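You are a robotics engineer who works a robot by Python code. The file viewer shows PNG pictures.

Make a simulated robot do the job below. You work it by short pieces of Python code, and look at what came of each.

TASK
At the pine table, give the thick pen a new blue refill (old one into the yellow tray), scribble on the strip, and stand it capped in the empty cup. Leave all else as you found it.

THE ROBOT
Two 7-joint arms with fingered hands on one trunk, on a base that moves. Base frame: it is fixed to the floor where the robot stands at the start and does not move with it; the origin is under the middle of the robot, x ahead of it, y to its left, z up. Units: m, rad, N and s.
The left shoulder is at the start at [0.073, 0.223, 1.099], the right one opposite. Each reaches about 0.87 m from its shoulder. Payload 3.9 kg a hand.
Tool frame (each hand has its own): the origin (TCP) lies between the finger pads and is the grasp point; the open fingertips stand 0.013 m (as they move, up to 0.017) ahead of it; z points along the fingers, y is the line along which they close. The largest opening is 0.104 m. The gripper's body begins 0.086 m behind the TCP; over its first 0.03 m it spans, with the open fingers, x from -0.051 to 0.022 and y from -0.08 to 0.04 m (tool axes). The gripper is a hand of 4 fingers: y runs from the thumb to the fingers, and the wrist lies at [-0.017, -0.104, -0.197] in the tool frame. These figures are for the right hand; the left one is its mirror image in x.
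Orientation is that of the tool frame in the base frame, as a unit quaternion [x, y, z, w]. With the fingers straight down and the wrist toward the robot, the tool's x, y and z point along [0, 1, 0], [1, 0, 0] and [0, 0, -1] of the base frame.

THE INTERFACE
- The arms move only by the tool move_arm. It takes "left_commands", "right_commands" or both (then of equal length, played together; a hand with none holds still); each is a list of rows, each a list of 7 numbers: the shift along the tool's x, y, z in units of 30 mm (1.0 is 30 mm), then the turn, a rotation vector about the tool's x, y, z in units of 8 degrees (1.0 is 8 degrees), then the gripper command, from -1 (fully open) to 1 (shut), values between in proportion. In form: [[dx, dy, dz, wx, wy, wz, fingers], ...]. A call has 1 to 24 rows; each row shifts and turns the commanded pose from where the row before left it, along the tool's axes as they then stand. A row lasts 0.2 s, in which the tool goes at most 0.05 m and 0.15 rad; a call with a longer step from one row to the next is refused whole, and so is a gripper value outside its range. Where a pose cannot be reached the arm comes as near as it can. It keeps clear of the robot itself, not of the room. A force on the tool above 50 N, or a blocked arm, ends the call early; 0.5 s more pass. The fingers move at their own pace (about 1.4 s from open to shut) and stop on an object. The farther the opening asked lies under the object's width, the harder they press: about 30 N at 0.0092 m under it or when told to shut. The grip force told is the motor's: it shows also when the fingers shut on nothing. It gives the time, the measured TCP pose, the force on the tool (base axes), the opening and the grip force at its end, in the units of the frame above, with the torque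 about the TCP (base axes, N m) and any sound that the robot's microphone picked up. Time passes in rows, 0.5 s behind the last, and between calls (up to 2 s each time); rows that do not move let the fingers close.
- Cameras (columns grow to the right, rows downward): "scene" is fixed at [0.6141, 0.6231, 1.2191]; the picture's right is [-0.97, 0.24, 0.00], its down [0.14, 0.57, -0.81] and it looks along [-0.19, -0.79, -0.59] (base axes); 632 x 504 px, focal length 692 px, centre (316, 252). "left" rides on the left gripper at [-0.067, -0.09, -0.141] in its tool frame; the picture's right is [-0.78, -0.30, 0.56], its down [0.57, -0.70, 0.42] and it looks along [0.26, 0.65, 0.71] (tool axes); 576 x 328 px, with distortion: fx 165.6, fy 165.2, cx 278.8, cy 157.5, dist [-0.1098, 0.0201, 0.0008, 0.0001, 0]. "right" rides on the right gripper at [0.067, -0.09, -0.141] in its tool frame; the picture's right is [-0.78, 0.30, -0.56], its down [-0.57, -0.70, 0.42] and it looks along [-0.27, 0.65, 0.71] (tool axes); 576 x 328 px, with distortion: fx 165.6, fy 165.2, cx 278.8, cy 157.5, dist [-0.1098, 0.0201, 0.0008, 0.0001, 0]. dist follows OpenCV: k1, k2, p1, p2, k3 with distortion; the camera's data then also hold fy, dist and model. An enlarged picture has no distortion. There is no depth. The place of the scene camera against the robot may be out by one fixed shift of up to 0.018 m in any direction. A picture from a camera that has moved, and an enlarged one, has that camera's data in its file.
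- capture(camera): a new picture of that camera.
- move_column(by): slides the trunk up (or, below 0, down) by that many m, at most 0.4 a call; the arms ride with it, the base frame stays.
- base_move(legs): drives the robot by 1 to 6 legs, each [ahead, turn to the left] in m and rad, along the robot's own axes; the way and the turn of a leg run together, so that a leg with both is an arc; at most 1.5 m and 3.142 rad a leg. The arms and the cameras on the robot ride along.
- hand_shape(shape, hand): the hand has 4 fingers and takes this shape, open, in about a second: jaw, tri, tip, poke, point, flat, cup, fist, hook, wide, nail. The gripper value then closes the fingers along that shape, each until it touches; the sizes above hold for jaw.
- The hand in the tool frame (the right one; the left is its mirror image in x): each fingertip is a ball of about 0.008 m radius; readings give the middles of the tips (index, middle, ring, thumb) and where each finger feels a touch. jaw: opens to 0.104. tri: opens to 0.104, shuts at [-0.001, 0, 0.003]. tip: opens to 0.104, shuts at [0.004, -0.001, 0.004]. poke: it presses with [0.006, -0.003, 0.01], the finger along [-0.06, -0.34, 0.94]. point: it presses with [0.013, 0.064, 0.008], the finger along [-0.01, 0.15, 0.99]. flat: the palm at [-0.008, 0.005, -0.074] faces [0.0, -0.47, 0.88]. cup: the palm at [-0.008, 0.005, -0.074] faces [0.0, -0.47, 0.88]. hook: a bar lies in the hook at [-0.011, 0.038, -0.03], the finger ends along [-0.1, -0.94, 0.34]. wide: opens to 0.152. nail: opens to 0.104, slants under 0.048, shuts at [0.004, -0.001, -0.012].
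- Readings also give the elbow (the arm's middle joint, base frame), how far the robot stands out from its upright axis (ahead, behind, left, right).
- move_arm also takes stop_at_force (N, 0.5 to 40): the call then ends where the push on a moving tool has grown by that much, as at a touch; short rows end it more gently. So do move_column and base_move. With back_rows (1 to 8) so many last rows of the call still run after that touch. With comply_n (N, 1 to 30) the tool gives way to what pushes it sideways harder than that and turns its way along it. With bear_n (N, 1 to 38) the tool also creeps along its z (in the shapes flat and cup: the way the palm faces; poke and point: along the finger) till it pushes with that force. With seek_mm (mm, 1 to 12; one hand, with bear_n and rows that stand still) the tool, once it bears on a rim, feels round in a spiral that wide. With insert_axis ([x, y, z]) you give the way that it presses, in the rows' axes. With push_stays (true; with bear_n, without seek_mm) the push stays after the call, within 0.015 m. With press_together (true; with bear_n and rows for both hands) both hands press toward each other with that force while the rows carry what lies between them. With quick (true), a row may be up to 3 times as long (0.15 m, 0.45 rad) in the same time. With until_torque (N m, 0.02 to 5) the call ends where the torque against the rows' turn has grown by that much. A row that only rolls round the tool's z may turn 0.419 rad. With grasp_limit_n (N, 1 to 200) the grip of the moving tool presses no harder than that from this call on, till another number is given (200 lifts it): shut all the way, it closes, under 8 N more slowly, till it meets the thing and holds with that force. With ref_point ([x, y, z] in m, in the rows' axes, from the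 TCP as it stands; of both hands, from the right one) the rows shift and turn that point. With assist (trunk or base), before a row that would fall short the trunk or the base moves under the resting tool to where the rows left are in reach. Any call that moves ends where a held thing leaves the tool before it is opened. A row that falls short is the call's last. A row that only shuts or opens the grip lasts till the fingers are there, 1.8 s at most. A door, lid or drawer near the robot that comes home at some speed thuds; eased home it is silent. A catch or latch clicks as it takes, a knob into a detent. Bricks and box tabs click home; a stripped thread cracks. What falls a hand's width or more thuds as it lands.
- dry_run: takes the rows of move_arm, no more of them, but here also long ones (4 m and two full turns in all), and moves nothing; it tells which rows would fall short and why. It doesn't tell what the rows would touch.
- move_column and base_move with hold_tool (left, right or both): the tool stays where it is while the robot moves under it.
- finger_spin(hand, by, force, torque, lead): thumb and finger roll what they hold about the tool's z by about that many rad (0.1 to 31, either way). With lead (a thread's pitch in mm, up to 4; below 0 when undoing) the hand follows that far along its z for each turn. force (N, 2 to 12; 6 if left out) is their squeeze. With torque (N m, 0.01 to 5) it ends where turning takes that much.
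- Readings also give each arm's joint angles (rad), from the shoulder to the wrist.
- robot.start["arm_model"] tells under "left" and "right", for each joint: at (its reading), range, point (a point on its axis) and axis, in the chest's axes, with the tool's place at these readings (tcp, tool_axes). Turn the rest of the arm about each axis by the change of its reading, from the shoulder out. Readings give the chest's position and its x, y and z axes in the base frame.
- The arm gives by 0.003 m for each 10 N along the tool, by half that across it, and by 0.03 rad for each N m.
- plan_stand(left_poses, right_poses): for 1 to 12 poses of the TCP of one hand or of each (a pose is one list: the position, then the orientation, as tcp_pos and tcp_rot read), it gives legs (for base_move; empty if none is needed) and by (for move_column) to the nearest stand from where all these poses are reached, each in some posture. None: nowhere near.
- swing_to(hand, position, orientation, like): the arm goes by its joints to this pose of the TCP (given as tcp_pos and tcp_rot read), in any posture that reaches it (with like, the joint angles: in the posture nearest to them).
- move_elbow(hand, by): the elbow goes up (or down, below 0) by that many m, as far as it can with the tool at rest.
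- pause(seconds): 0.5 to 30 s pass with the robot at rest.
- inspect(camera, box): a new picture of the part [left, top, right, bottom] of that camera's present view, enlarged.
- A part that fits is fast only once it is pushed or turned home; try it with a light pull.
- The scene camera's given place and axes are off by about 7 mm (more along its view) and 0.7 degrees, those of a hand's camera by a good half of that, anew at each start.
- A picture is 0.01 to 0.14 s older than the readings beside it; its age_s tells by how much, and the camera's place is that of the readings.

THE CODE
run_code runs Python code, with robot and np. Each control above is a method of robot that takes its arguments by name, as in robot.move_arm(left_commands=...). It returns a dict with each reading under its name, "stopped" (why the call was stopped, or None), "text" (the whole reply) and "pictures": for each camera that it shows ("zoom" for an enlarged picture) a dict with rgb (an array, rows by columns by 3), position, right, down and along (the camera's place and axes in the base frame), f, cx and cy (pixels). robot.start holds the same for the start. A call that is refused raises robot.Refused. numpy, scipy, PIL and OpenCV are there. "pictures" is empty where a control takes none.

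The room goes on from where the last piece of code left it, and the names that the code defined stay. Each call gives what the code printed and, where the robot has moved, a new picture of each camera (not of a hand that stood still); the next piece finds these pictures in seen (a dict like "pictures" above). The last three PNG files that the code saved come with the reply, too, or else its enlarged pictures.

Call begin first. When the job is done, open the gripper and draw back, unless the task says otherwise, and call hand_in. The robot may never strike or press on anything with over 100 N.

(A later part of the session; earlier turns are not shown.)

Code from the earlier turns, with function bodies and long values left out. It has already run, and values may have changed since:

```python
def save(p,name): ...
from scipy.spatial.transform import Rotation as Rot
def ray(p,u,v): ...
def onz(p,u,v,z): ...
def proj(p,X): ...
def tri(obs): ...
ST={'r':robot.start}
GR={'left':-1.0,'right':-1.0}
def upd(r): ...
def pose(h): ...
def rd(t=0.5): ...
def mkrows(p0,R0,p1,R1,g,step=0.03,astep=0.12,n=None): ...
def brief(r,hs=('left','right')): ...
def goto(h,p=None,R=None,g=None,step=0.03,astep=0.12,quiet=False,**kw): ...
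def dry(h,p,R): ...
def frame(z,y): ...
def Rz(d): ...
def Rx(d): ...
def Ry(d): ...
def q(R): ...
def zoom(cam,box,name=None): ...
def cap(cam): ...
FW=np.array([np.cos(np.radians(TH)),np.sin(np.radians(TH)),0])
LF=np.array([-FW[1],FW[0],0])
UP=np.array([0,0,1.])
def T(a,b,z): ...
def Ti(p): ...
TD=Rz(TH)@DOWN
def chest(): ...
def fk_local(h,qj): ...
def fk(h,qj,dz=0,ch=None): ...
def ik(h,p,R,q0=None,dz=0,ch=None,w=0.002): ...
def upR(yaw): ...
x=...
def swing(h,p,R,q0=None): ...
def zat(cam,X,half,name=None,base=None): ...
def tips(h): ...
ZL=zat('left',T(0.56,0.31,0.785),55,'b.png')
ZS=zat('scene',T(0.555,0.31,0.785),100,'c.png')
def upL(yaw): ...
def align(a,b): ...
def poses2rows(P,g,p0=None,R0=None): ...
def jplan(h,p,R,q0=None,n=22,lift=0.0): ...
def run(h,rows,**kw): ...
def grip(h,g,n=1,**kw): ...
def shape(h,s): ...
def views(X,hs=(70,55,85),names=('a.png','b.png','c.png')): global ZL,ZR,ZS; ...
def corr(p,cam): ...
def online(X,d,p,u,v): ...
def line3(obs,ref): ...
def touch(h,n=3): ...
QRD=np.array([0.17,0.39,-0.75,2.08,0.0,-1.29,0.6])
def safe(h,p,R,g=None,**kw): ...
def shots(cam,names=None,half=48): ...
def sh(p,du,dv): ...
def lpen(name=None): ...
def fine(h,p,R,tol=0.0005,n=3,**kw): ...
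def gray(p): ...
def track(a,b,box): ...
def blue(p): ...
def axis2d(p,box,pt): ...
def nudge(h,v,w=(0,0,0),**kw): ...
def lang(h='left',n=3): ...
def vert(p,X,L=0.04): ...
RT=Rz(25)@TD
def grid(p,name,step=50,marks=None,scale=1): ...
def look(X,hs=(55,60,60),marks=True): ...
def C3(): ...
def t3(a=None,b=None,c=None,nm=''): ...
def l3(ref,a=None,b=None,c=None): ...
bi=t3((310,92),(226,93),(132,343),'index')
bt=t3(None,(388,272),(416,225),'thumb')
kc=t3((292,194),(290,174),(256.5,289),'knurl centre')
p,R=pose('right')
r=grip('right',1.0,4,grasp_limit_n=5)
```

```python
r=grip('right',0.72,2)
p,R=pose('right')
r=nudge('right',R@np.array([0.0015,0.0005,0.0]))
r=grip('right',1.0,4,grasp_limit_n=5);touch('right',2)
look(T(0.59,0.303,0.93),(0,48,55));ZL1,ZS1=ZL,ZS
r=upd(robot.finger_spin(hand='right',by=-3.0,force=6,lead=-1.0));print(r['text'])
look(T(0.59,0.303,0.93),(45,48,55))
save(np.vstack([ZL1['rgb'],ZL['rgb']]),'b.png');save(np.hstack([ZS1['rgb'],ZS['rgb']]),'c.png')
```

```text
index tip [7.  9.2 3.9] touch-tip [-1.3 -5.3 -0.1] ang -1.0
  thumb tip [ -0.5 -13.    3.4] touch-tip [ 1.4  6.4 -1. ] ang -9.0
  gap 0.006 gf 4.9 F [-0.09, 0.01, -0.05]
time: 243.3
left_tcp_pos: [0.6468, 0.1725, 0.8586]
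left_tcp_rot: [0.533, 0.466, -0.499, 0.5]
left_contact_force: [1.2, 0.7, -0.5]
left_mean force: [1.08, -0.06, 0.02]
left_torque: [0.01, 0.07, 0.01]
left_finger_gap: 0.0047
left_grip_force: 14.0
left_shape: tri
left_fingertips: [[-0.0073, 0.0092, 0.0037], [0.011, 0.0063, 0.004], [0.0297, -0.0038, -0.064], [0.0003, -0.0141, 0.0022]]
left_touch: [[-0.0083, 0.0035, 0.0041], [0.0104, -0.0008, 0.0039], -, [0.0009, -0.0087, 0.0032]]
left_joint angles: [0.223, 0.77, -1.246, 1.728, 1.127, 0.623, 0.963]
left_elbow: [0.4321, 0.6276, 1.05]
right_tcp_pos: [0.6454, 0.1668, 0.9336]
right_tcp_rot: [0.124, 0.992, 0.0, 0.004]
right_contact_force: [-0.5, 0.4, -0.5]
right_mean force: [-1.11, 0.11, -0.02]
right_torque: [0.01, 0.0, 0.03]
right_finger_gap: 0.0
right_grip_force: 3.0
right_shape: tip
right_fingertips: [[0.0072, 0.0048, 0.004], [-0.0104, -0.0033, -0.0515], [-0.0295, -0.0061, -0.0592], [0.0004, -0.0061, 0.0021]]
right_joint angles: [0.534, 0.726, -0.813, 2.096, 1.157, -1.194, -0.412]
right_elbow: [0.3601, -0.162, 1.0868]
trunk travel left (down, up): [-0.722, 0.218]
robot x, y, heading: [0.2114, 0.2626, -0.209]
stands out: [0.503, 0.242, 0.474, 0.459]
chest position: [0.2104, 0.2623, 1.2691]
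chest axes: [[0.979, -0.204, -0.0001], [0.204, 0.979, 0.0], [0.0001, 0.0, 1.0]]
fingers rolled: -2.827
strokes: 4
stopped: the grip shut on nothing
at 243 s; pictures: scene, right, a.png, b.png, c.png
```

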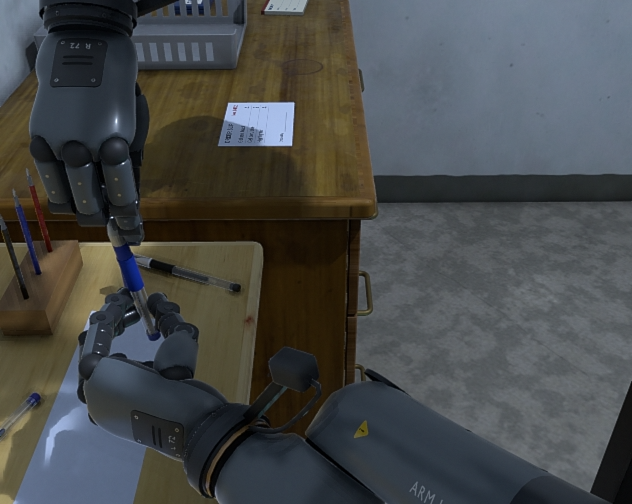

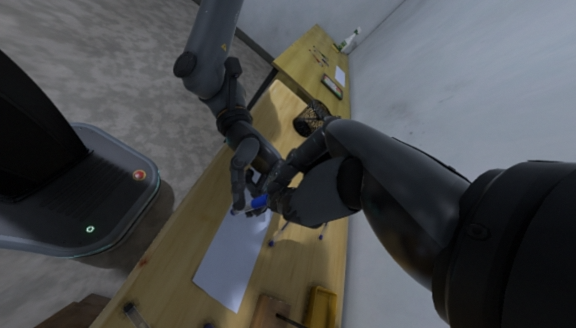

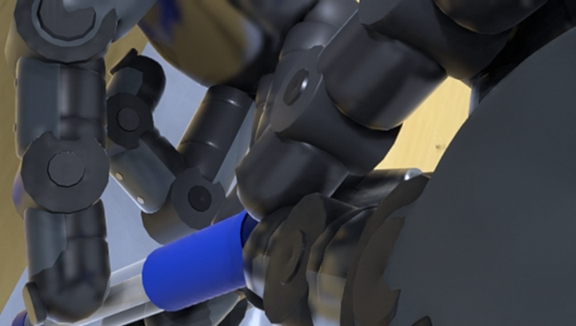

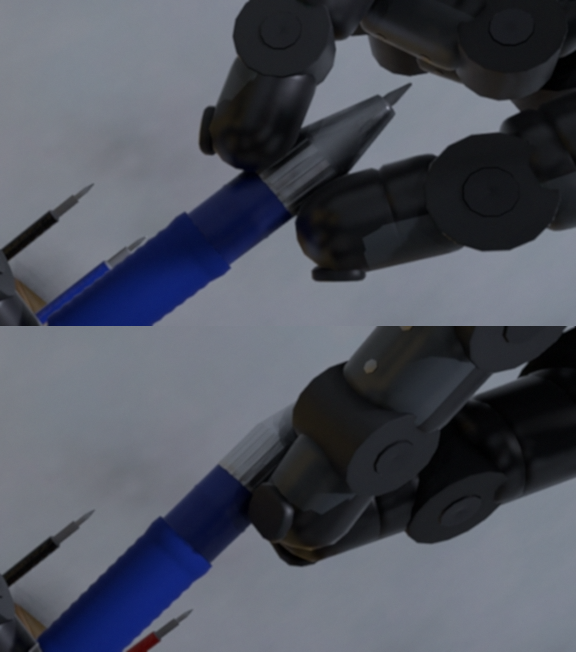

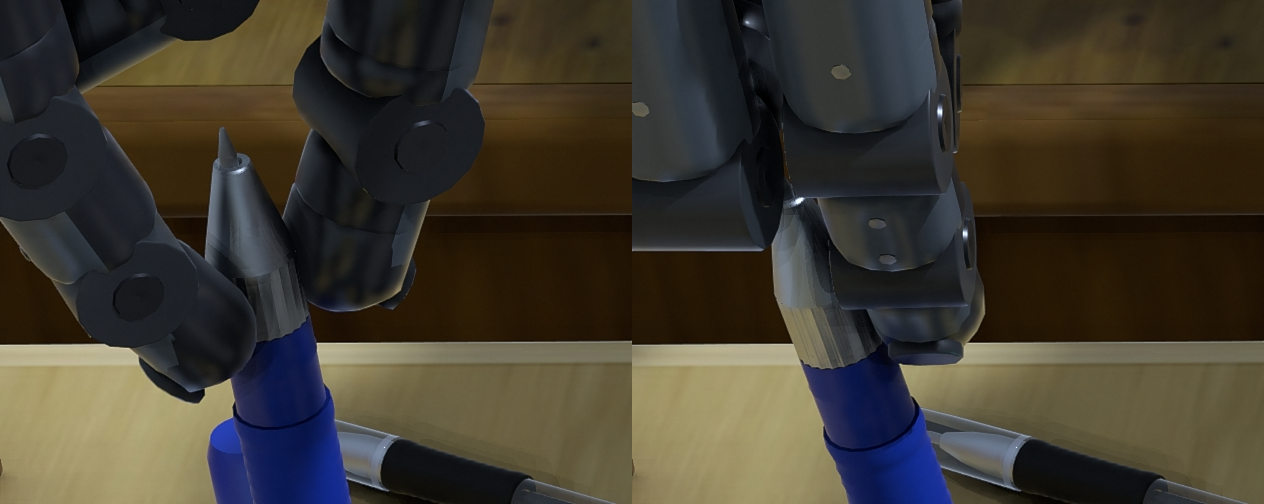

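```python
r=grip('right',0.35,3)
p,R=pose('right')
r=goto('right',p+0.045*UP,R,step=0.01,stop_at_force=3)
r=grip('left',1.0,2,grasp_limit_n=10);a=lang(n=2);print(r['left_fingertips'])
r=safe('right',p+0.045*UP,RT)
r=shape('right','tri');r=grip('right',0.5,1)
look(T(0.59,0.303,0.94),(55,65,80))
for yaw in range(-60,181,20):
    x,e,m,el=ik('right',T(0.595,0.30,0.935),Rz(yaw)@TD,x if yaw>-60 else QRD);print(yaw,x.round(2),round(e,4),round(m,2),el.round(2))
```

```text
right p [0.6445 0.166  0.9782] q [0.124 0.992 0.    0.004] F [0.2, 0.3, 0.1] T [0.01, 0.0, -0.02] gap 0.0335 gf 0.0
  > left_touch: [[-0.0073, 0.0026, 0.004], [0.0109, 0.0008, 0.0038], -, [0.0003, -0.0084, 0.003]]
  err mm [-1.1 -0.8 -0.5] deg 0.0
angles [-10.   0.  -2.] mean -3.6 gap 0.004 gf 9.6
[[-0.0068, 0.0088, 0.0029], [0.0113, 0.0064, 0.0042], [0.0297, -0.0038, -0.064], [-0.0008, -0.0155, 0.0031]]
right p [0.646  0.1667 0.9792] q [0.626 0.78  0.003 0.002] F [0.3, 0.2, 0.3] T [0.02, 0.0, 0.01] gap 0.0335 gf 0.0
  > left_touch: [[-0.0085, 0.002, 0.0036], [0.0112, 0.0005, 0.0037], -, [0.0012, -0.0086, 0.0031]]
  err mm [ 0.4 -0.1  0.5] deg 0.46
-60 [ 0.11 -0.33 -0.74  1.62 -0.87 -1.99  1.54] 0.0001 0.02 [0.27 0.19 1.01]
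-40 [ 0.1  -0.16 -0.83  1.79 -0.72 -1.88  1.32] 0.0 0.12 [0.27 0.15 0.99]
-20 [ 0.08 -0.02 -0.86  1.94 -0.57 -1.74  1.07] 0.0 0.26 [0.26 0.11 0.98]
0 [ 0.1   0.15 -0.87  2.07 -0.34 -1.61  0.85] 0.0 0.39 [0.27 0.06 0.98]
20 [ 0.18  0.35 -0.86  2.17 -0.02 -1.48  0.66] 0.0 0.34 [0.3 0.  1. ]
40 [ 0.31  0.59 -0.87  2.22  0.34 -1.3   0.49] 0.0 0.29 [ 0.33 -0.06  1.03]
60 [ 0.45  0.75 -0.89  2.21  0.71 -1.13  0.2 ] 0.0 0.3 [ 0.37 -0.09  1.08]
80 [ 0.61  0.83 -0.94  2.14  1.1  -1.05 -0.19] 0.0 0.37 [ 0.4  -0.1   1.11]
100 [ 0.79  0.85 -1.01  2.03  1.46 -1.07 -0.61] 0.0 0.49 [ 0.43 -0.09  1.15]
120 [ 0.94  0.8  -1.08  1.88  1.72 -1.19 -1.  ] 0.0 0.63 [ 0.46 -0.07  1.17]
140 [ 1.08  0.72 -1.18  1.74  1.89 -1.34 -1.34] 0.0 0.67 [ 0.49 -0.04  1.19]
160 [ 1.23  0.63 -1.31  1.61  2.01 -1.47 -1.65] 0.0 0.54 [ 0.51 -0.    1.22]
180 [ 1.36  0.54 -1.44  1.52  2.07 -1.58 -1.95] 0.0 0.43 [0.52 0.03 1.24]
at 254 s; pictures: scene, right, a.png, b.png, c.png
```

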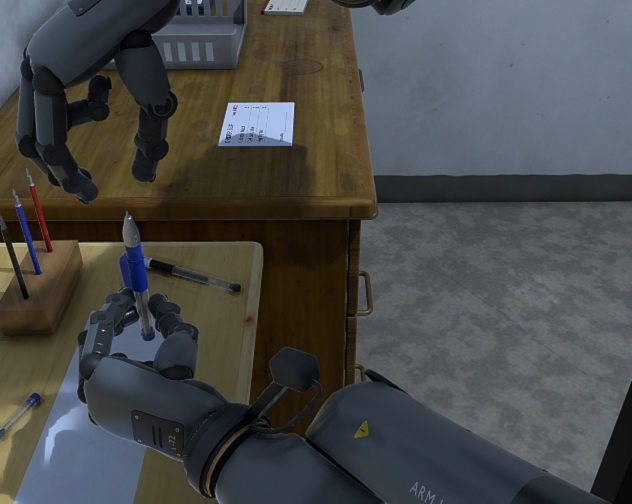

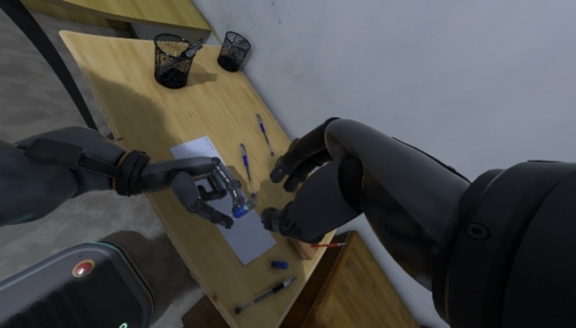

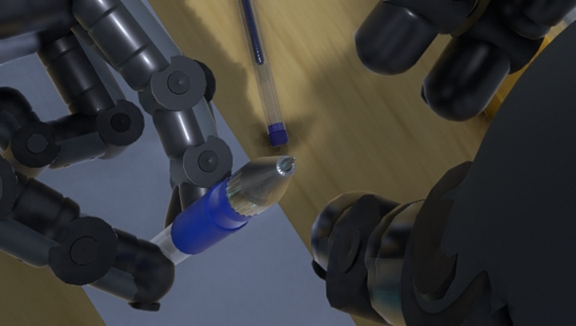

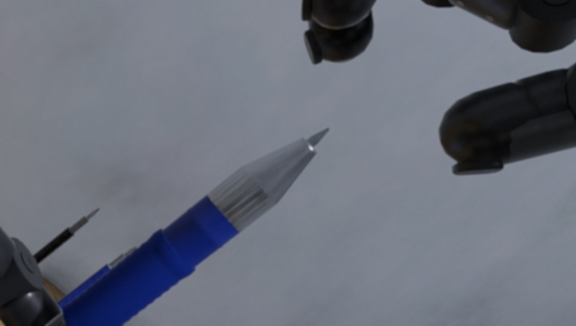

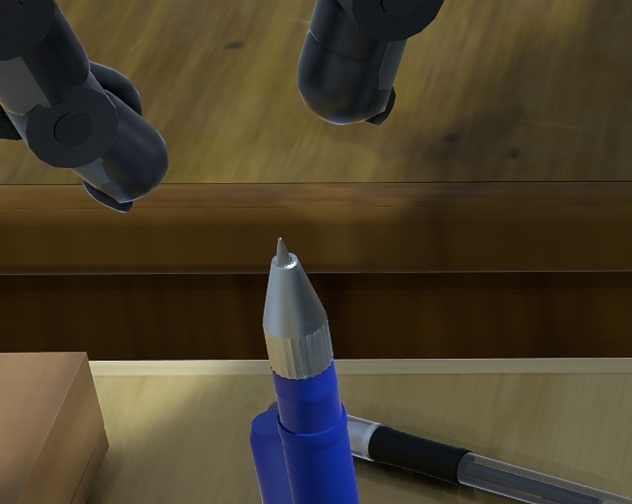

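```python
bi=t3((390,40),(338,-2),(127,160),'index');bt=t3(None,(472,128),(341,82),'thumb');print(ST['r']['right_fingertips'])
tip=t3((292,158),(329,127),(280,237),'tip')
kc=t3((247,194),(239,201),(300,348),'knurl centre')
Xa,dd=l3(kc,((292,158),(165,248)),((329,127),(82,320)),((280,237),(321,500)))
```

```text
index [0.6105 0.3173 0.9753] res [1.1 1.6 1.3] in right [ 9.  20.6  3.9]
thumb [0.5768 0.2945 0.9764] res [1.7 1.7] in right [  2.6 -19.6   2.6]
[[0.0094, 0.0211, 0.0029], [-0.0108, 0.0208, 0.0046], [-0.0304, -0.0082, -0.0532], [-0.0006, -0.0217, 0.0029]]
tip [0.5874 0.3088 0.9529] res [2.7 2.7 0.1] in right [11.1 -4.1 26.1]
knurl centre [0.5872 0.3069 0.9275] res [4.1 3.3 1.1] in right [ 9.6 -5.2 51.5]
axis [0.5904 0.3058 0.9277] [-0.0456  0.0746  0.9962] [ 0.8 -1.7  1.3] [1.52 0.83 0.01]
at 254 s; pictures: none, as the robot has not moved
```

```python
def rot_about(h,X,Q,**kw):
    p,R=pose(h);w=Rot.from_matrix(Q).as_rotvec();n=int(max(1,np.ceil(np.linalg.norm(w)/kw.pop('astep',0.04))))
    P=[]
    for s in np.linspace(0,1,n+1)[1:]:
        q_=Rot.from_rotvec(w*s).as_matrix();P.append((X+q_@(p-X),q_@R))
    rows=poses2rows(P,GR[h],p,R)
    for i in range(0,len(rows),24):
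        r=upd(robot.move_arm(**{h+'_commands':rows[i:i+24]},**kw))
        if r['stopped']:print('STOPPED',r['stopped']);break
    return r
kc=(kc+Xa)/2
p,R=pose('right');off=R.T@(kc-p)-np.array([0.0002,0.0016,0.0035]);print(off)
r=rot_about('left',kc,align(dd,UP))
r=nudge('right',R@np.array([off[0],off[1],0.012]))
r=nudge('right',R@np.array([0,0,off[2]-0.012]),stop_at_force=2)
look(kc,(45,48,55));print(r['stopped'])
```

```text
[ 0.0082 -0.0056  0.0479]
None
at 258 s; pictures: scene, right, left, a.png, b.png, c.png
```

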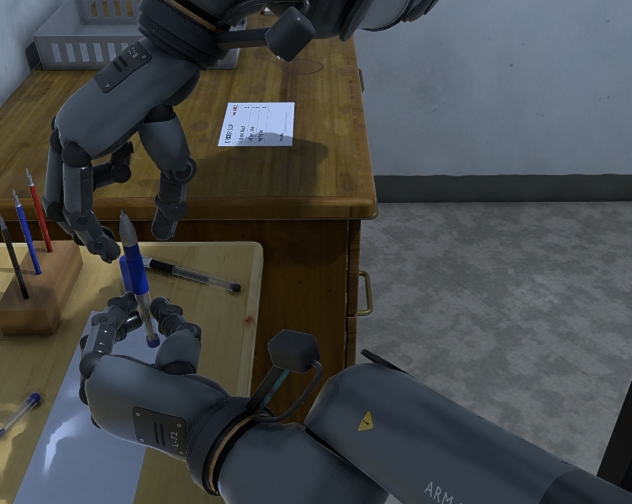

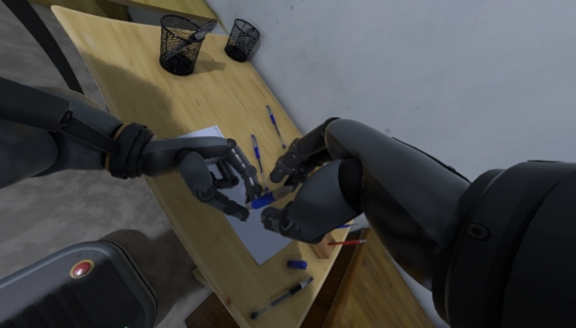

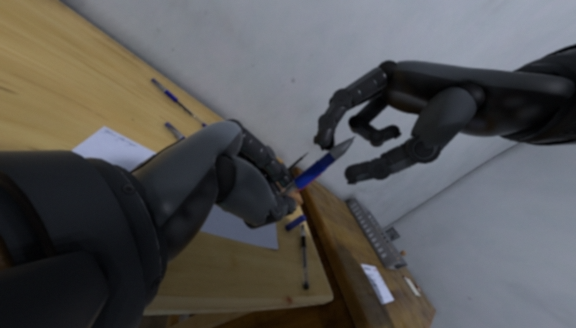

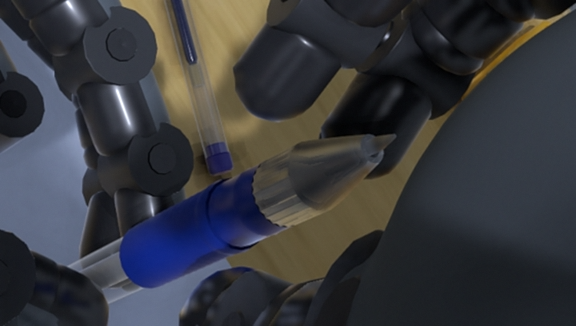

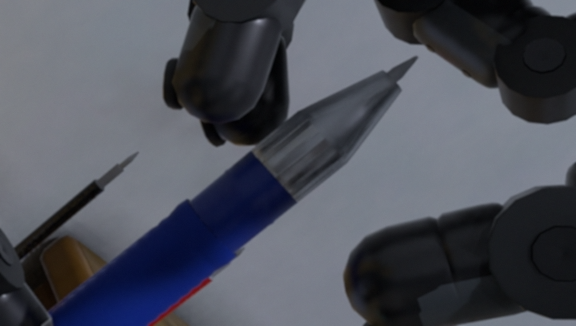

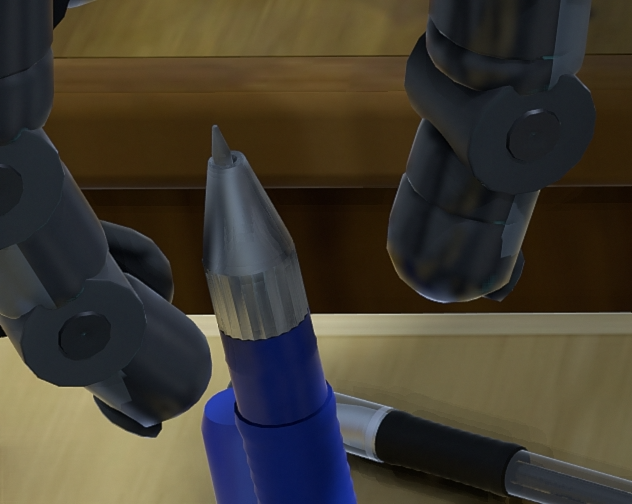

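```python
bi=t3((277,80),(215,82),(152,364),'index');bm=t3((365,138),(250,106),(116,277),'middle');bt=t3(None,(390,277),(446,243),'thumb')
tip=t3((395,134),(418,56),(215,124),'tip')
kc=t3((288,187),(294,160),(259,287),'knurl centre')
Xa,dd=l3(kc,((395,134),(90,283)),((418,56),(100,315)),((215,124),(303,500)))
```

```text
index [0.6016 0.3225 0.9277] res [1.4 2.  0.8] in right [ 9.6 20.1  3.6]
middle [0.6101 0.304  0.9288] res [1.6 2.2 0.9] in right [-10.8  20.1   2.6]
thumb [0.5676 0.301  0.93  ] res [1.4 1.4] in right [  4.4 -19.7   1.3]
tip [0.5929 0.3062 0.9538] res [1.6 2.3 1.2] in right [ -1.6   5.5 -22.5]
knurl centre [0.5904 0.307  0.9286] res [2.5 2.8 0.4] in right [0.2 3.5 2.7]
axis [0.5928 0.3056 0.9285] [ 0.0367 -0.0072  0.9993] [ 0.9 -2.1  1.4] [1.58 0.7  0.  ]
at 258 s; pictures: none, as the robot has not moved
```

```python
p,R=pose('right')
r=nudge('right',R@np.array([0.0005,0.0036,-0.0012]))
r=grip('right',0.72,1)
r=grip('right',1.0,4,grasp_limit_n=8);touch('right',2);a=lang(n=1)
look(kc,(45,48,55))
```

```text
index tip [7.1 8.5 4.5] touch-tip [-4.3 -4.2 -0.3] ang -5.0
  middle tip [-11.5   7.4   4.4] touch-tip [ 5.  -2.4 -0.3] ang -6.0
  thumb tip [  0.1 -10.4   3.3] touch-tip [-2.   6.9 -0.1] ang -0.0
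  gap 0.0021 gf 7.9 F [0.03, -0.34, -0.19]
angles [ 8. -4.  8.] mean 5.2 gap 0.0051 gf 10.0
at 263 s; pictures: scene, right, a.png, b.png, c.png
```

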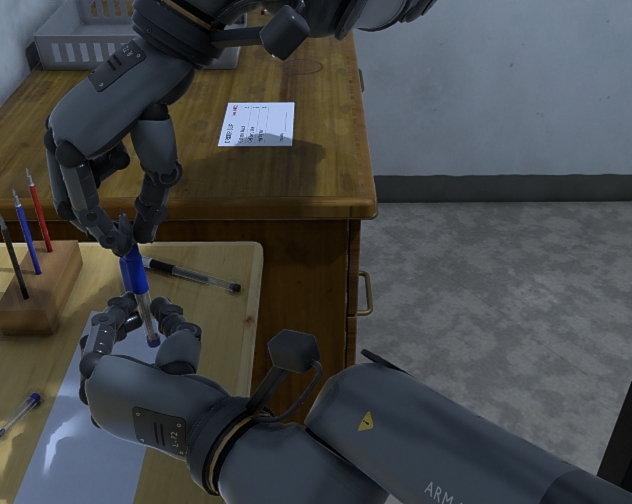

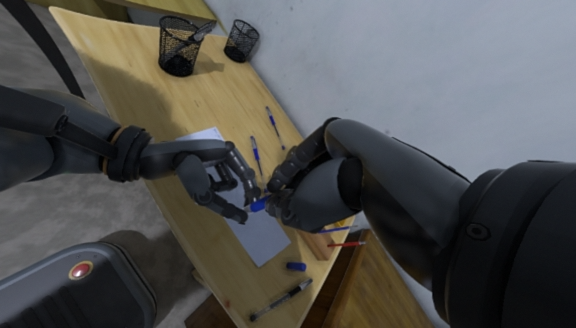

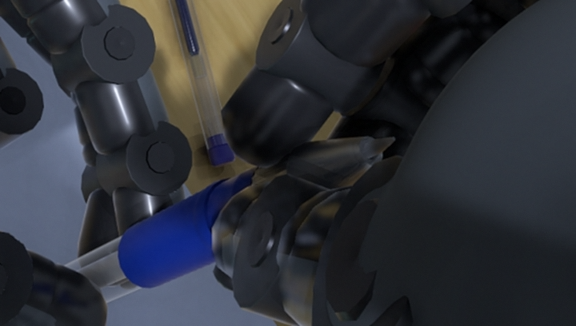

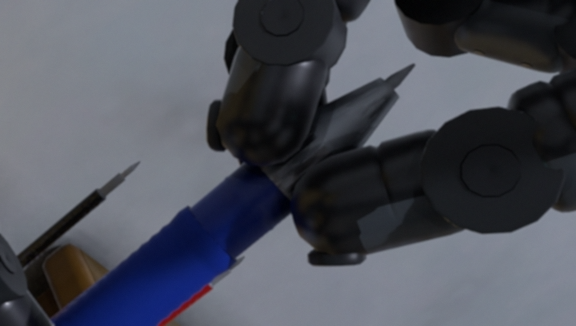

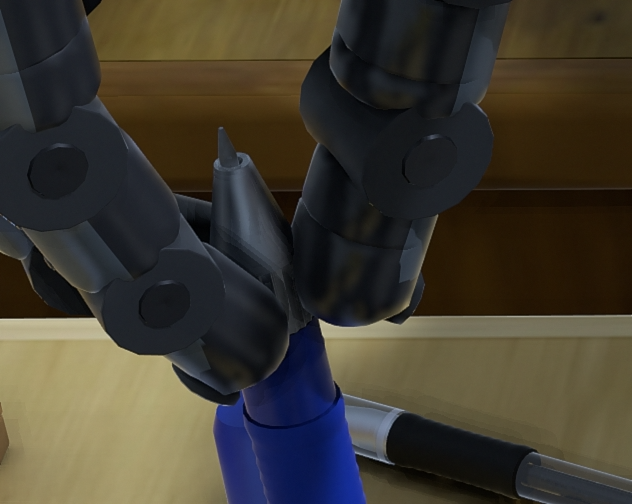

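```python
r=nudge('right',0.002*UP);r=rd(0.6);print('pull',r['right_mean force'],r['left_mean force'])
pull=r['right_mean force'][2]
r=nudge('right',-0.002*UP)
assert pull<-0.7
pl,Rl=pose('left');f=np.array(ST['r']['left_fingertips']);gc=(f[0]+f[1])/4+f[3]/2;gc[0]=0;print(gc)
G=pl+Rl@gc;pr,Rr=pose('right');K=pr+Rr@np.array([-0.0015,0.001,0.004]);dd=(K-G)/np.linalg.norm(K-G);print(Ti(dd),np.linalg.norm(K-G))
Rn=align(UP,dd)@upL(-82)
G2=K-0.0346*dd
r=grip('left',0.55,2)
r=goto('left',G2-Rn@np.array([0,-0.001,0.003]),Rn,step=0.006,astep=0.03,stop_at_force=2)
LD=lpen('b.png');A0=zoom('scene',[50,200,210,360],'c.png')
```

```text
pull [-0.28, 0.29, -1.96] [-0.25, 0.06, 2.16]
[ 0.     -0.0037  0.0032]
[0.0454 0.0142 0.9989] 0.07016984808344424
left p [0.6429 0.1771 0.8955] q [-0.509 -0.491  0.528 -0.471] F [0.1, -1.0, -0.7] T [-0.04, -0.02, -0.03] gap 0.0223 gf 0.0
  > right_touch: [[0.0025, 0.0049, 0.004], [-0.0062, 0.0036, 0.005], -, [-0.0016, -0.0036, 0.0024]]
  err mm [-0.7092 -0.1305  1.6243] deg 0.61
at 268 s; pictures: scene, left, b.png, c.png
```

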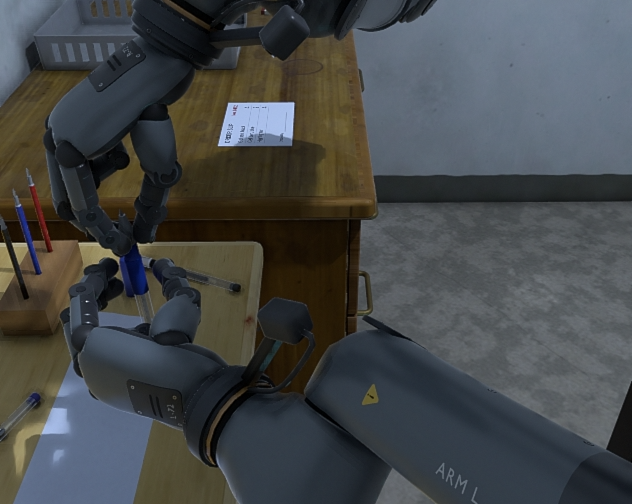

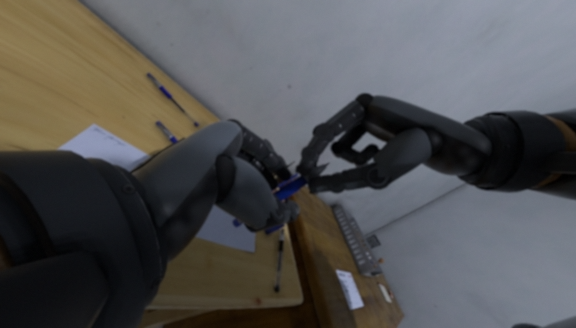

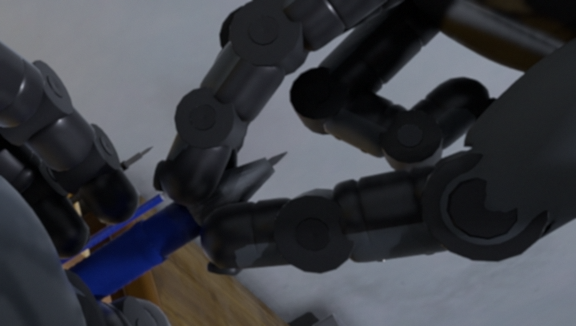

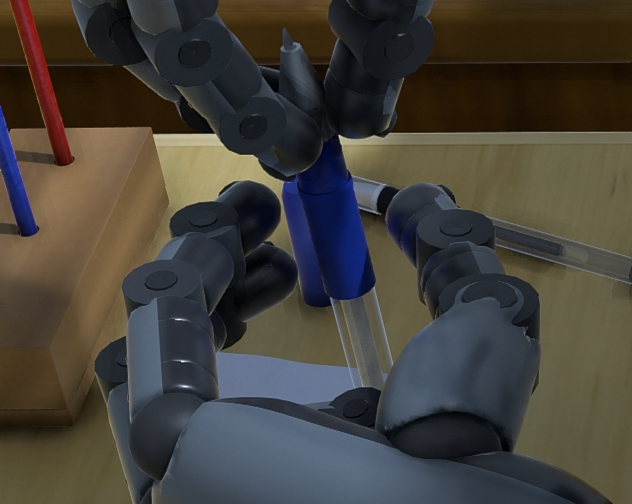

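```python
r=grip('left',0.7,1)
r=grip('left',1.0,4,grasp_limit_n=6);a=lang()
print(r['left_fingertips'])
LD=lpen('b.png');A0=zoom('scene',[50,200,210,360],'c.png')
```

```text
angles [-5.  7.  1.] mean 1.0 gap 0.008 gf 6.0
[[-0.0085, 0.0104, 0.0041], [0.011, 0.0103, 0.0034], [0.0299, -0.0079, -0.0598], [0.0, -0.0139, 0.0026]]
at 272 s; pictures: scene, left, b.png, c.png
```

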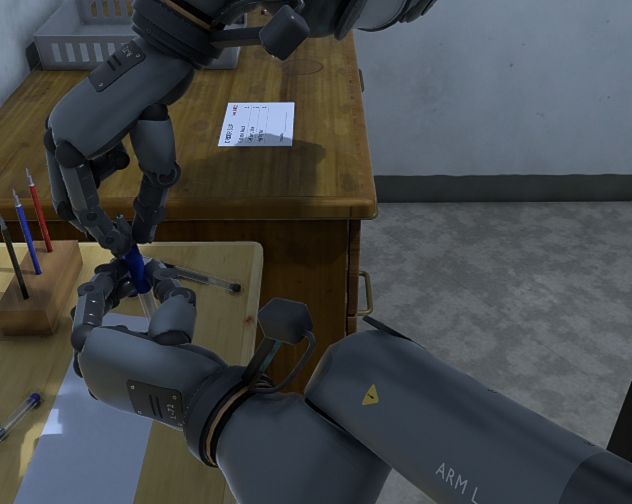

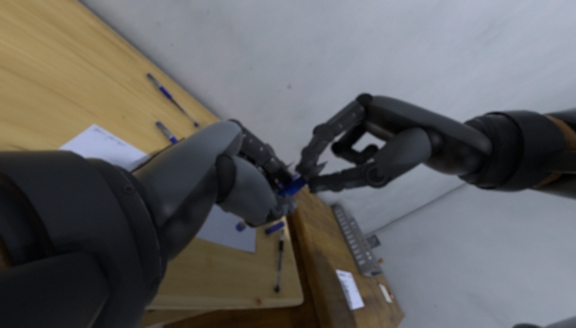

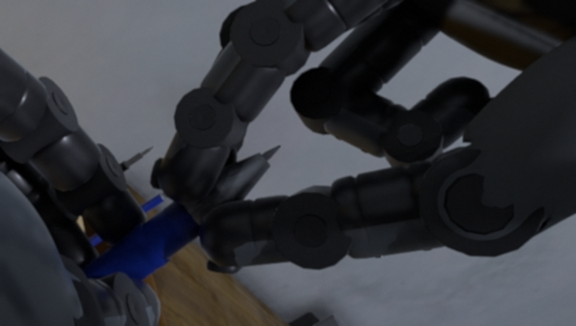

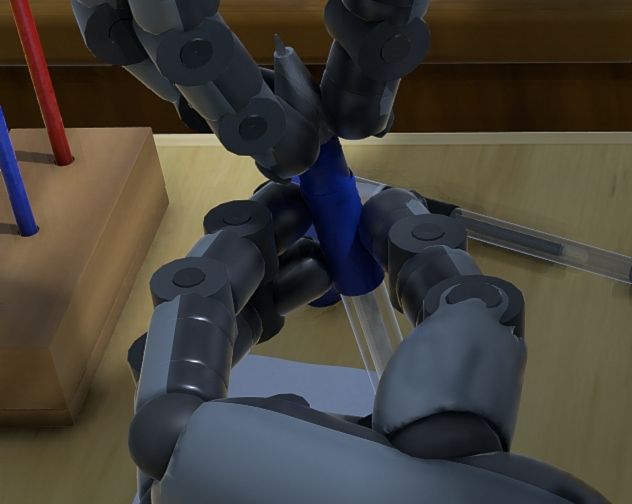

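```python
r=grip('left',1.0,2,grasp_limit_n=12)
r=grip('right',0.5,3)
look(K,(50,55,60));a=lang(n=1)
```

```text
angles [5. 3. 5.] mean 4.5 gap 0.0081 gf 12.2
at 275 s; pictures: scene, right, a.png, b.png, c.png
```

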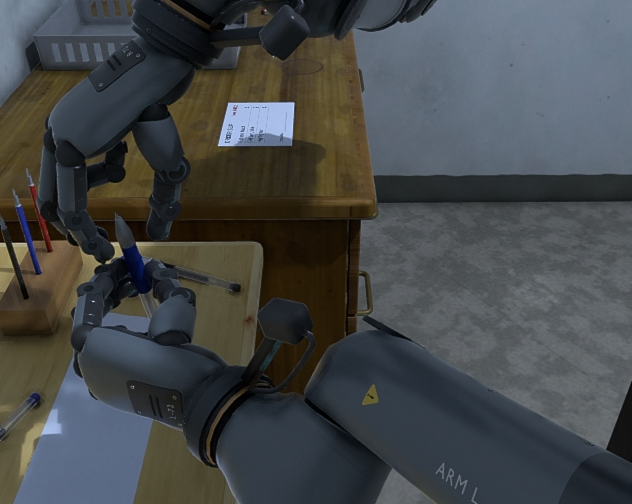

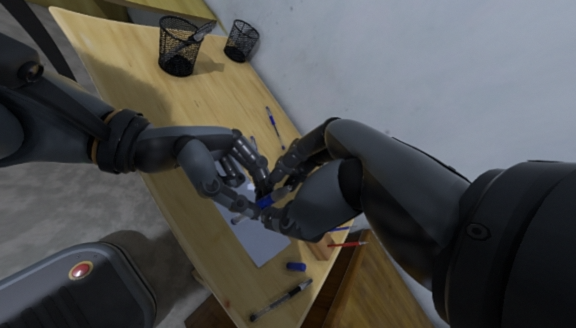

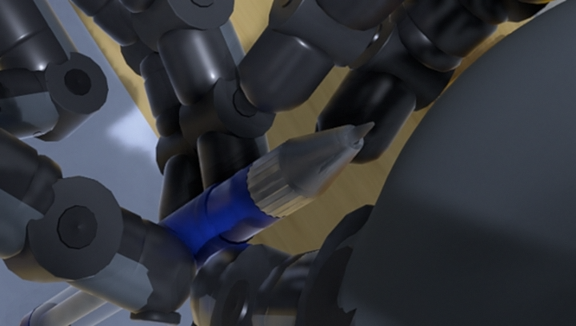

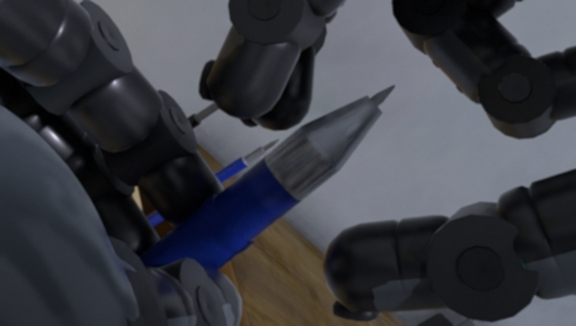

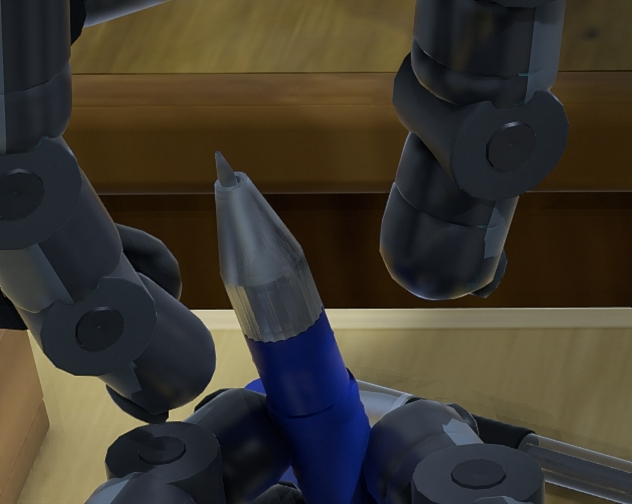

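```python
bi=t3((276,73),(243,84),(157,360),'index');bm=t3((352,125),(279,97),(124,275),'middle');bt=t3(None,(363,260),(438,242),'thumb')
tip=t3((374,121),(395,85),(218,151),'tip')
kc=t3((280,181),(300,166),(273,288),'knurl centre')
Xa,dd=l3(kc,((374,121),(45,322)),((395,85),(225,228)),((218,151),(315,395)))
print(ST['r']['left_fingertips'],ST['r']['left_touch'])
pl,Rl=pose('left');print(Rl.T@dd,Rl.T@(kc-pl))
```

```text
index [0.6047 0.3258 0.93  ] res [0.7 0.9 0.7] in right [ 9.7 20.2  2.8]
middle [0.6131 0.3075 0.9312] res [1.  1.2 0.3] in right [-10.4  20.1   1.6]
thumb [0.5692 0.3062 0.934 ] res [0.9 0.9] in right [  6.9 -20.3  -1.4]
tip [0.5963 0.31   0.954 ] res [1.  1.3 1.2] in right [ -1.1   6.  -21.3]
knurl centre [0.5919 0.3089 0.9295] res [1.9 1.8 0.2] in right [-0.2  1.5  3.2]
axis [0.5931 0.3084 0.9293] [0.1511 0.0372 0.9878] [ 0.3 -0.9  0.7] [1.58 0.7  0.01]
[[-0.0081, 0.0112, 0.0027], [0.0107, 0.009, 0.0039], [0.0293, -0.0045, -0.0645], [0.0, -0.0139, 0.0026]] [[-0.0079, 0.0054, 0.0032], [0.0111, 0.0044, 0.0042], None, [-0.0001, -0.0078, 0.0032]]
[-0.993   0.1172 -0.0162] [-0.0342 -0.      0.0013]
at 275 s; pictures: none, as the robot has not moved
```

```python
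r=rot_about('left',(kc+Xa)/2,align(dd,UP),stop_at_force=2)
r=nudge('right',0.001*UP)
look(K,(50,55,60));print(r['left_joint angles'],r['left_elbow'])
```

```text
[0.187, 0.841, -1.171, 1.862, 1.147, 0.552, 0.901] [0.4287, 0.6435, 1.0631]
at 277 s; pictures: scene, left, a.png, b.png, c.png
```

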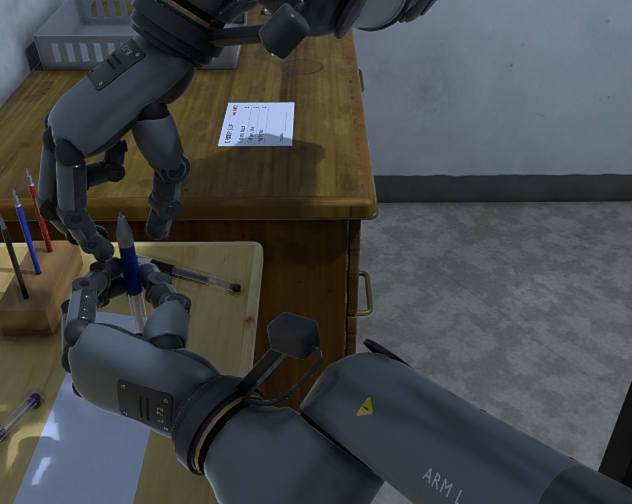

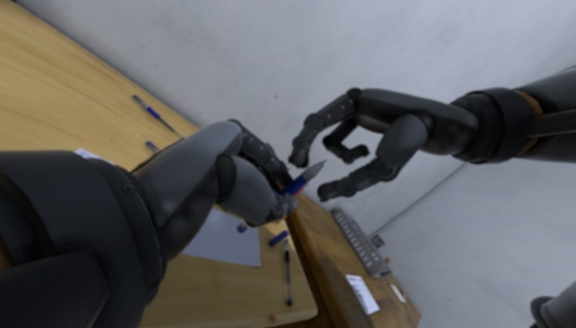

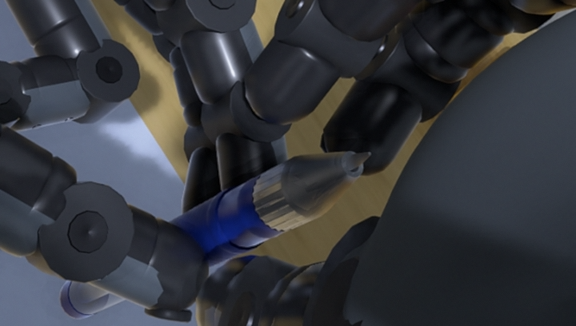

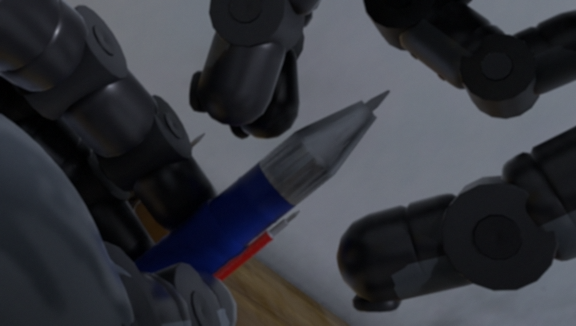

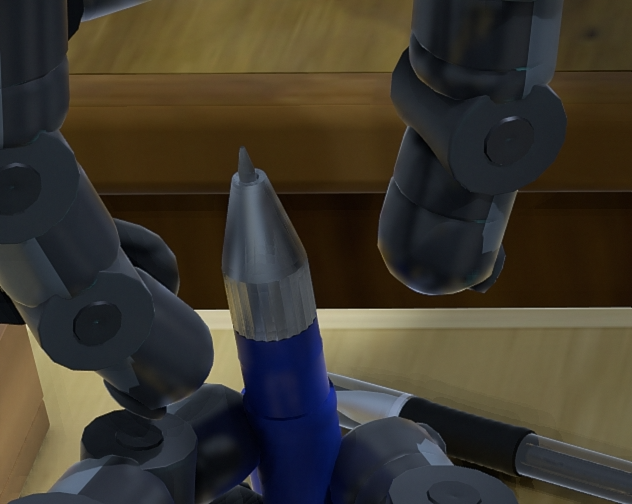

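```python
bi=t3((283,85),(238,86),(155,352),'index');bm=t3((357,139),(268,107),(121,268),'middle')
tip=t3((370,152),(389,90),(242,146),'tip')
kc=t3((288,194),(295,168),(270,287),'knurl centre')
Xa,dd=l3(kc,((370,152),(78,299)),((389,90),(220,229)),((242,146),(289,395)))
dip=t3(None,(175,122),(140,432),'left DIP top')
p,R=pose('right');off=R.T@(kc-(bi+bm)/2)-np.array([0,-0.0200,0.001]);print(off)
r=nudge('right',R@off)
r=grip('left',1.0,1,grasp_limit_n=16)
r=grip('right',0.72,1)
r=grip('right',1.0,4,grasp_limit_n=10);touch('right',1)
def conec():
    p,R=pose('right');return p+R@np.array([-0.0015,0.001,0.004])
def yaw(h='right'):
    y=pose(h)[1][:,1];return np.degrees(np.arctan2(y@LF,y@FW))
K=conec()
for i in range(3):
    r=rot_about('right',conec(),Rz(15),astep=0.06,stop_at_force=4)
    print(round(yaw()),r['right_contact_force'],r['right_torque'],r['left_torque'],r.get('left_touch'),[l for l in r['text'].split('\n') if 'heard' in l])
    if r['stopped']:break
look(K,(50,55,60))
```

```text
index [0.6048 0.3247 0.9305] res [1.8 1.9 0.7] in right [ 9.4 19.4  3.5]
middle [0.6134 0.3057 0.9306] res [2.  1.6 0.5] in right [-11.5  19.2   3.5]
tip [0.5934 0.3072 0.9525] res [1.7 2.1 0.7] in right [ -1.7   1.7 -18.5]
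knurl centre [0.5928 0.307  0.9281] res [2.6 2.4 0.2] in right [-1.6  1.1  5.9]
axis [0.5947 0.3058 0.9282] [-0.0108  0.0161  0.9998] [ 0.7 -1.6  1.1] [1.58 0.72 0.  ]
left DIP top [0.6091 0.3261 0.9169] res [0.1 0.1] in right [ 8.8 23.8 17.2]
[-0.0005  0.0018  0.0014]
  index tip [6.3 7.3 2.5] touch-tip [-4.2 -2.2  0.7] ang 18.0
  middle tip [-11.    9.4   4.6] touch-tip [ 3.8 -3.9  0.1] ang 1.0
  thumb tip [-0.1 -9.3  1.4] touch-tip [-1.8  6.2  0. ] ang 0.0
  gap 0.0029 gf 9.2 F [0.35, -0.06, 0.01]
40 [0.2, -0.6, 0.1] [0.0, 0.0, -0.03] [0.0, 0.0, 0.05] [[-0.0072, 0.0058, 0.0038], [0.0107, 0.0035, 0.0039], None, [-0.0006, -0.007, 0.0033]] []
55 [0.1, 0.5, 0.4] [-0.02, -0.02, -0.05] [0.03, 0.0, 0.04] [[-0.0081, 0.0057, 0.0039], [0.0107, 0.0035, 0.004], None, [0.0009, -0.0072, 0.0035]] []
70 [-0.3, -1.1, -0.2] [0.0, -0.02, -0.06] [-0.02, 0.01, -0.01] [[-0.0076, 0.0058, 0.0044], [0.0105, 0.0039, 0.0036], None, [0.0006, -0.0073, 0.0035]] []
at 286 s; pictures: scene, right, a.png, b.png, c.png
```

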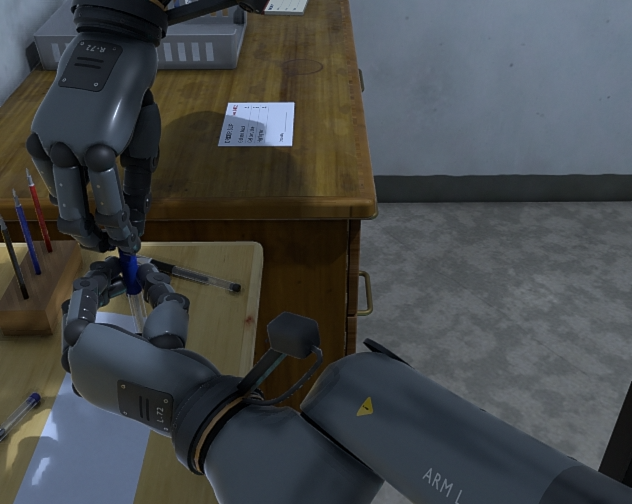

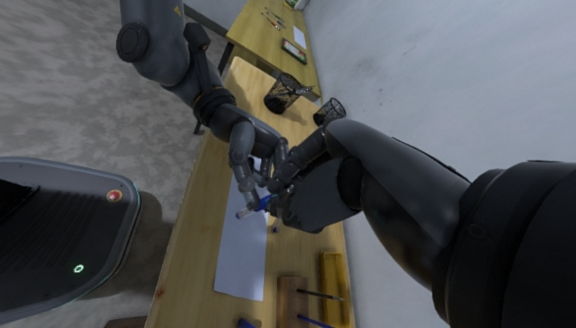

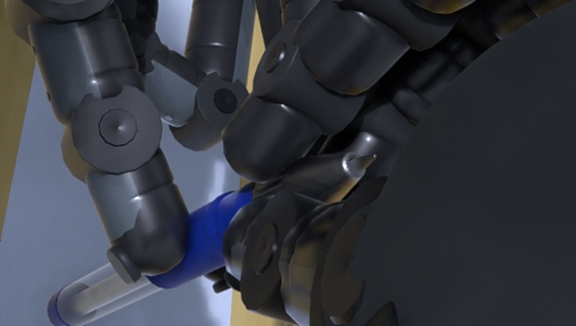

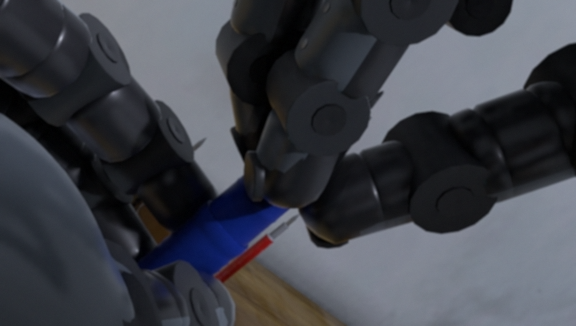

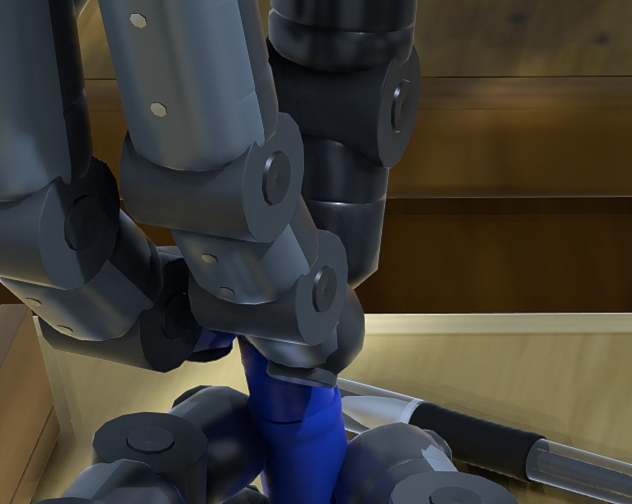

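```python
def tq(n=3):
    a=[]
    for i in range(n):
        r=rd();a.append((r['right_torque'][2]-r['left_torque'][2])/2)
    return round(float(np.mean(a)),3)
print('now',tq(2))
for i in range(3):
    r=rot_about('right',conec(),Rz(15),astep=0.06,stop_at_force=4)
    print(round(yaw()),r['right_contact_force'],r['right_torque'],r['left_torque'],r.get('right_touch'),[l for l in r['text'].split('\n') if 'heard' in l])
    if r['stopped']:break
print(tq(2));touch('right',1);print(r['right_joint angles'])
look(K,(50,55,60))
```

```text
now -0.015
84 [0.4, 0.3, 0.3] [0.0, -0.03, -0.02] [-0.03, 0.01, 0.05] [[0.0028, 0.0063, 0.004], [-0.0059, 0.0064, 0.0053], None, [-0.0009, -0.0029, 0.0016]] []
100 [-0.5, -0.6, -0.5] [0.0, 0.01, -0.05] [-0.06, -0.03, 0.05] [[0.0033, 0.0058, 0.0043], [-0.0067, 0.0064, 0.0042], None, [-0.0007, -0.0027, 0.002]] []
115 [-0.7, -1.0, -0.1] [-0.05, 0.0, -0.07] [-0.04, 0.0, 0.04] [[0.0031, 0.0063, 0.004], [-0.0055, 0.0063, 0.0032], None, [-0.0003, -0.0024, 0.0016]] []
-0.045
  index tip [7.7 8.7 3.9] touch-tip [-3.2 -3.3  0.6] ang 10.0
  middle tip [-10.5   6.2   3.1] touch-tip [5.  0.7 0.7] ang 45.0
  thumb tip [ 3.1 -8.2  2.4] touch-tip [-3.   4.8 -1.1] ang -13.0
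  gap 0.0035 gf 9.7 F [-0.13, -0.97, -0.04]
[0.771, 0.726, -0.927, 1.909, 1.557, -1.276, -0.899]
at 292 s; pictures: scene, right, a.png, b.png, c.png
```

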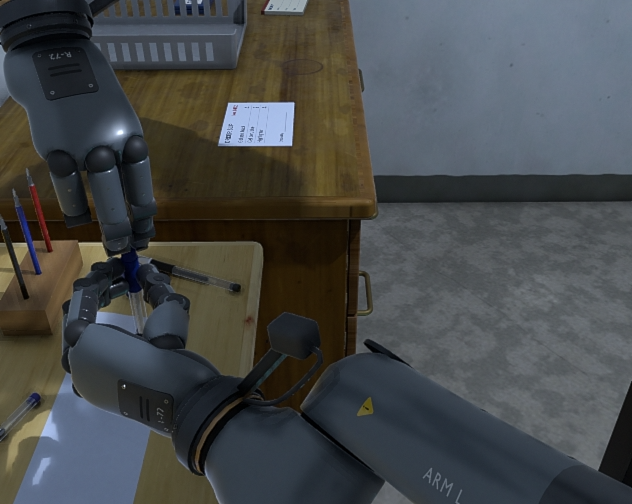

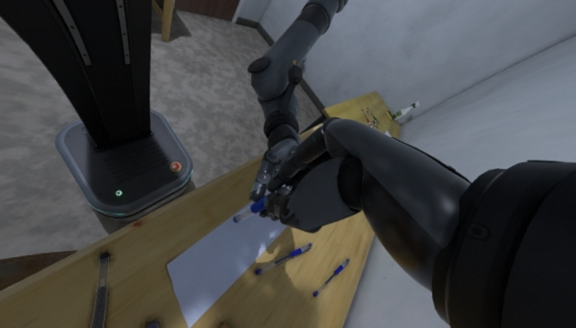

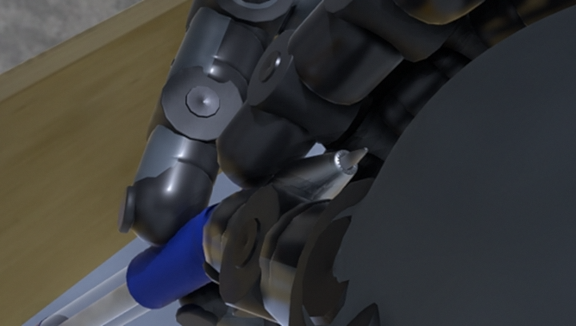

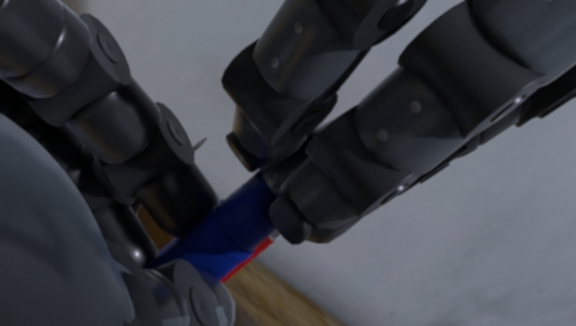

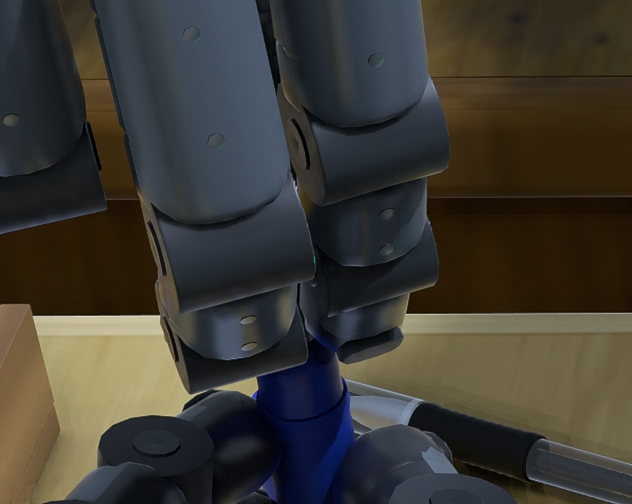

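```python
K1=conec()
r=grip('right',0.62,3)
r=rot_about('right',K1,Rz(25-yaw()),astep=0.1,stop_at_force=3)
look(K,(50,48,52));print(Ti(K1),Ti(conec()))
```

```text
[0.5943 0.3053 0.9282] [0.5953 0.3059 0.9287]
at 298 s; pictures: scene, right, a.png, b.png, c.png
```

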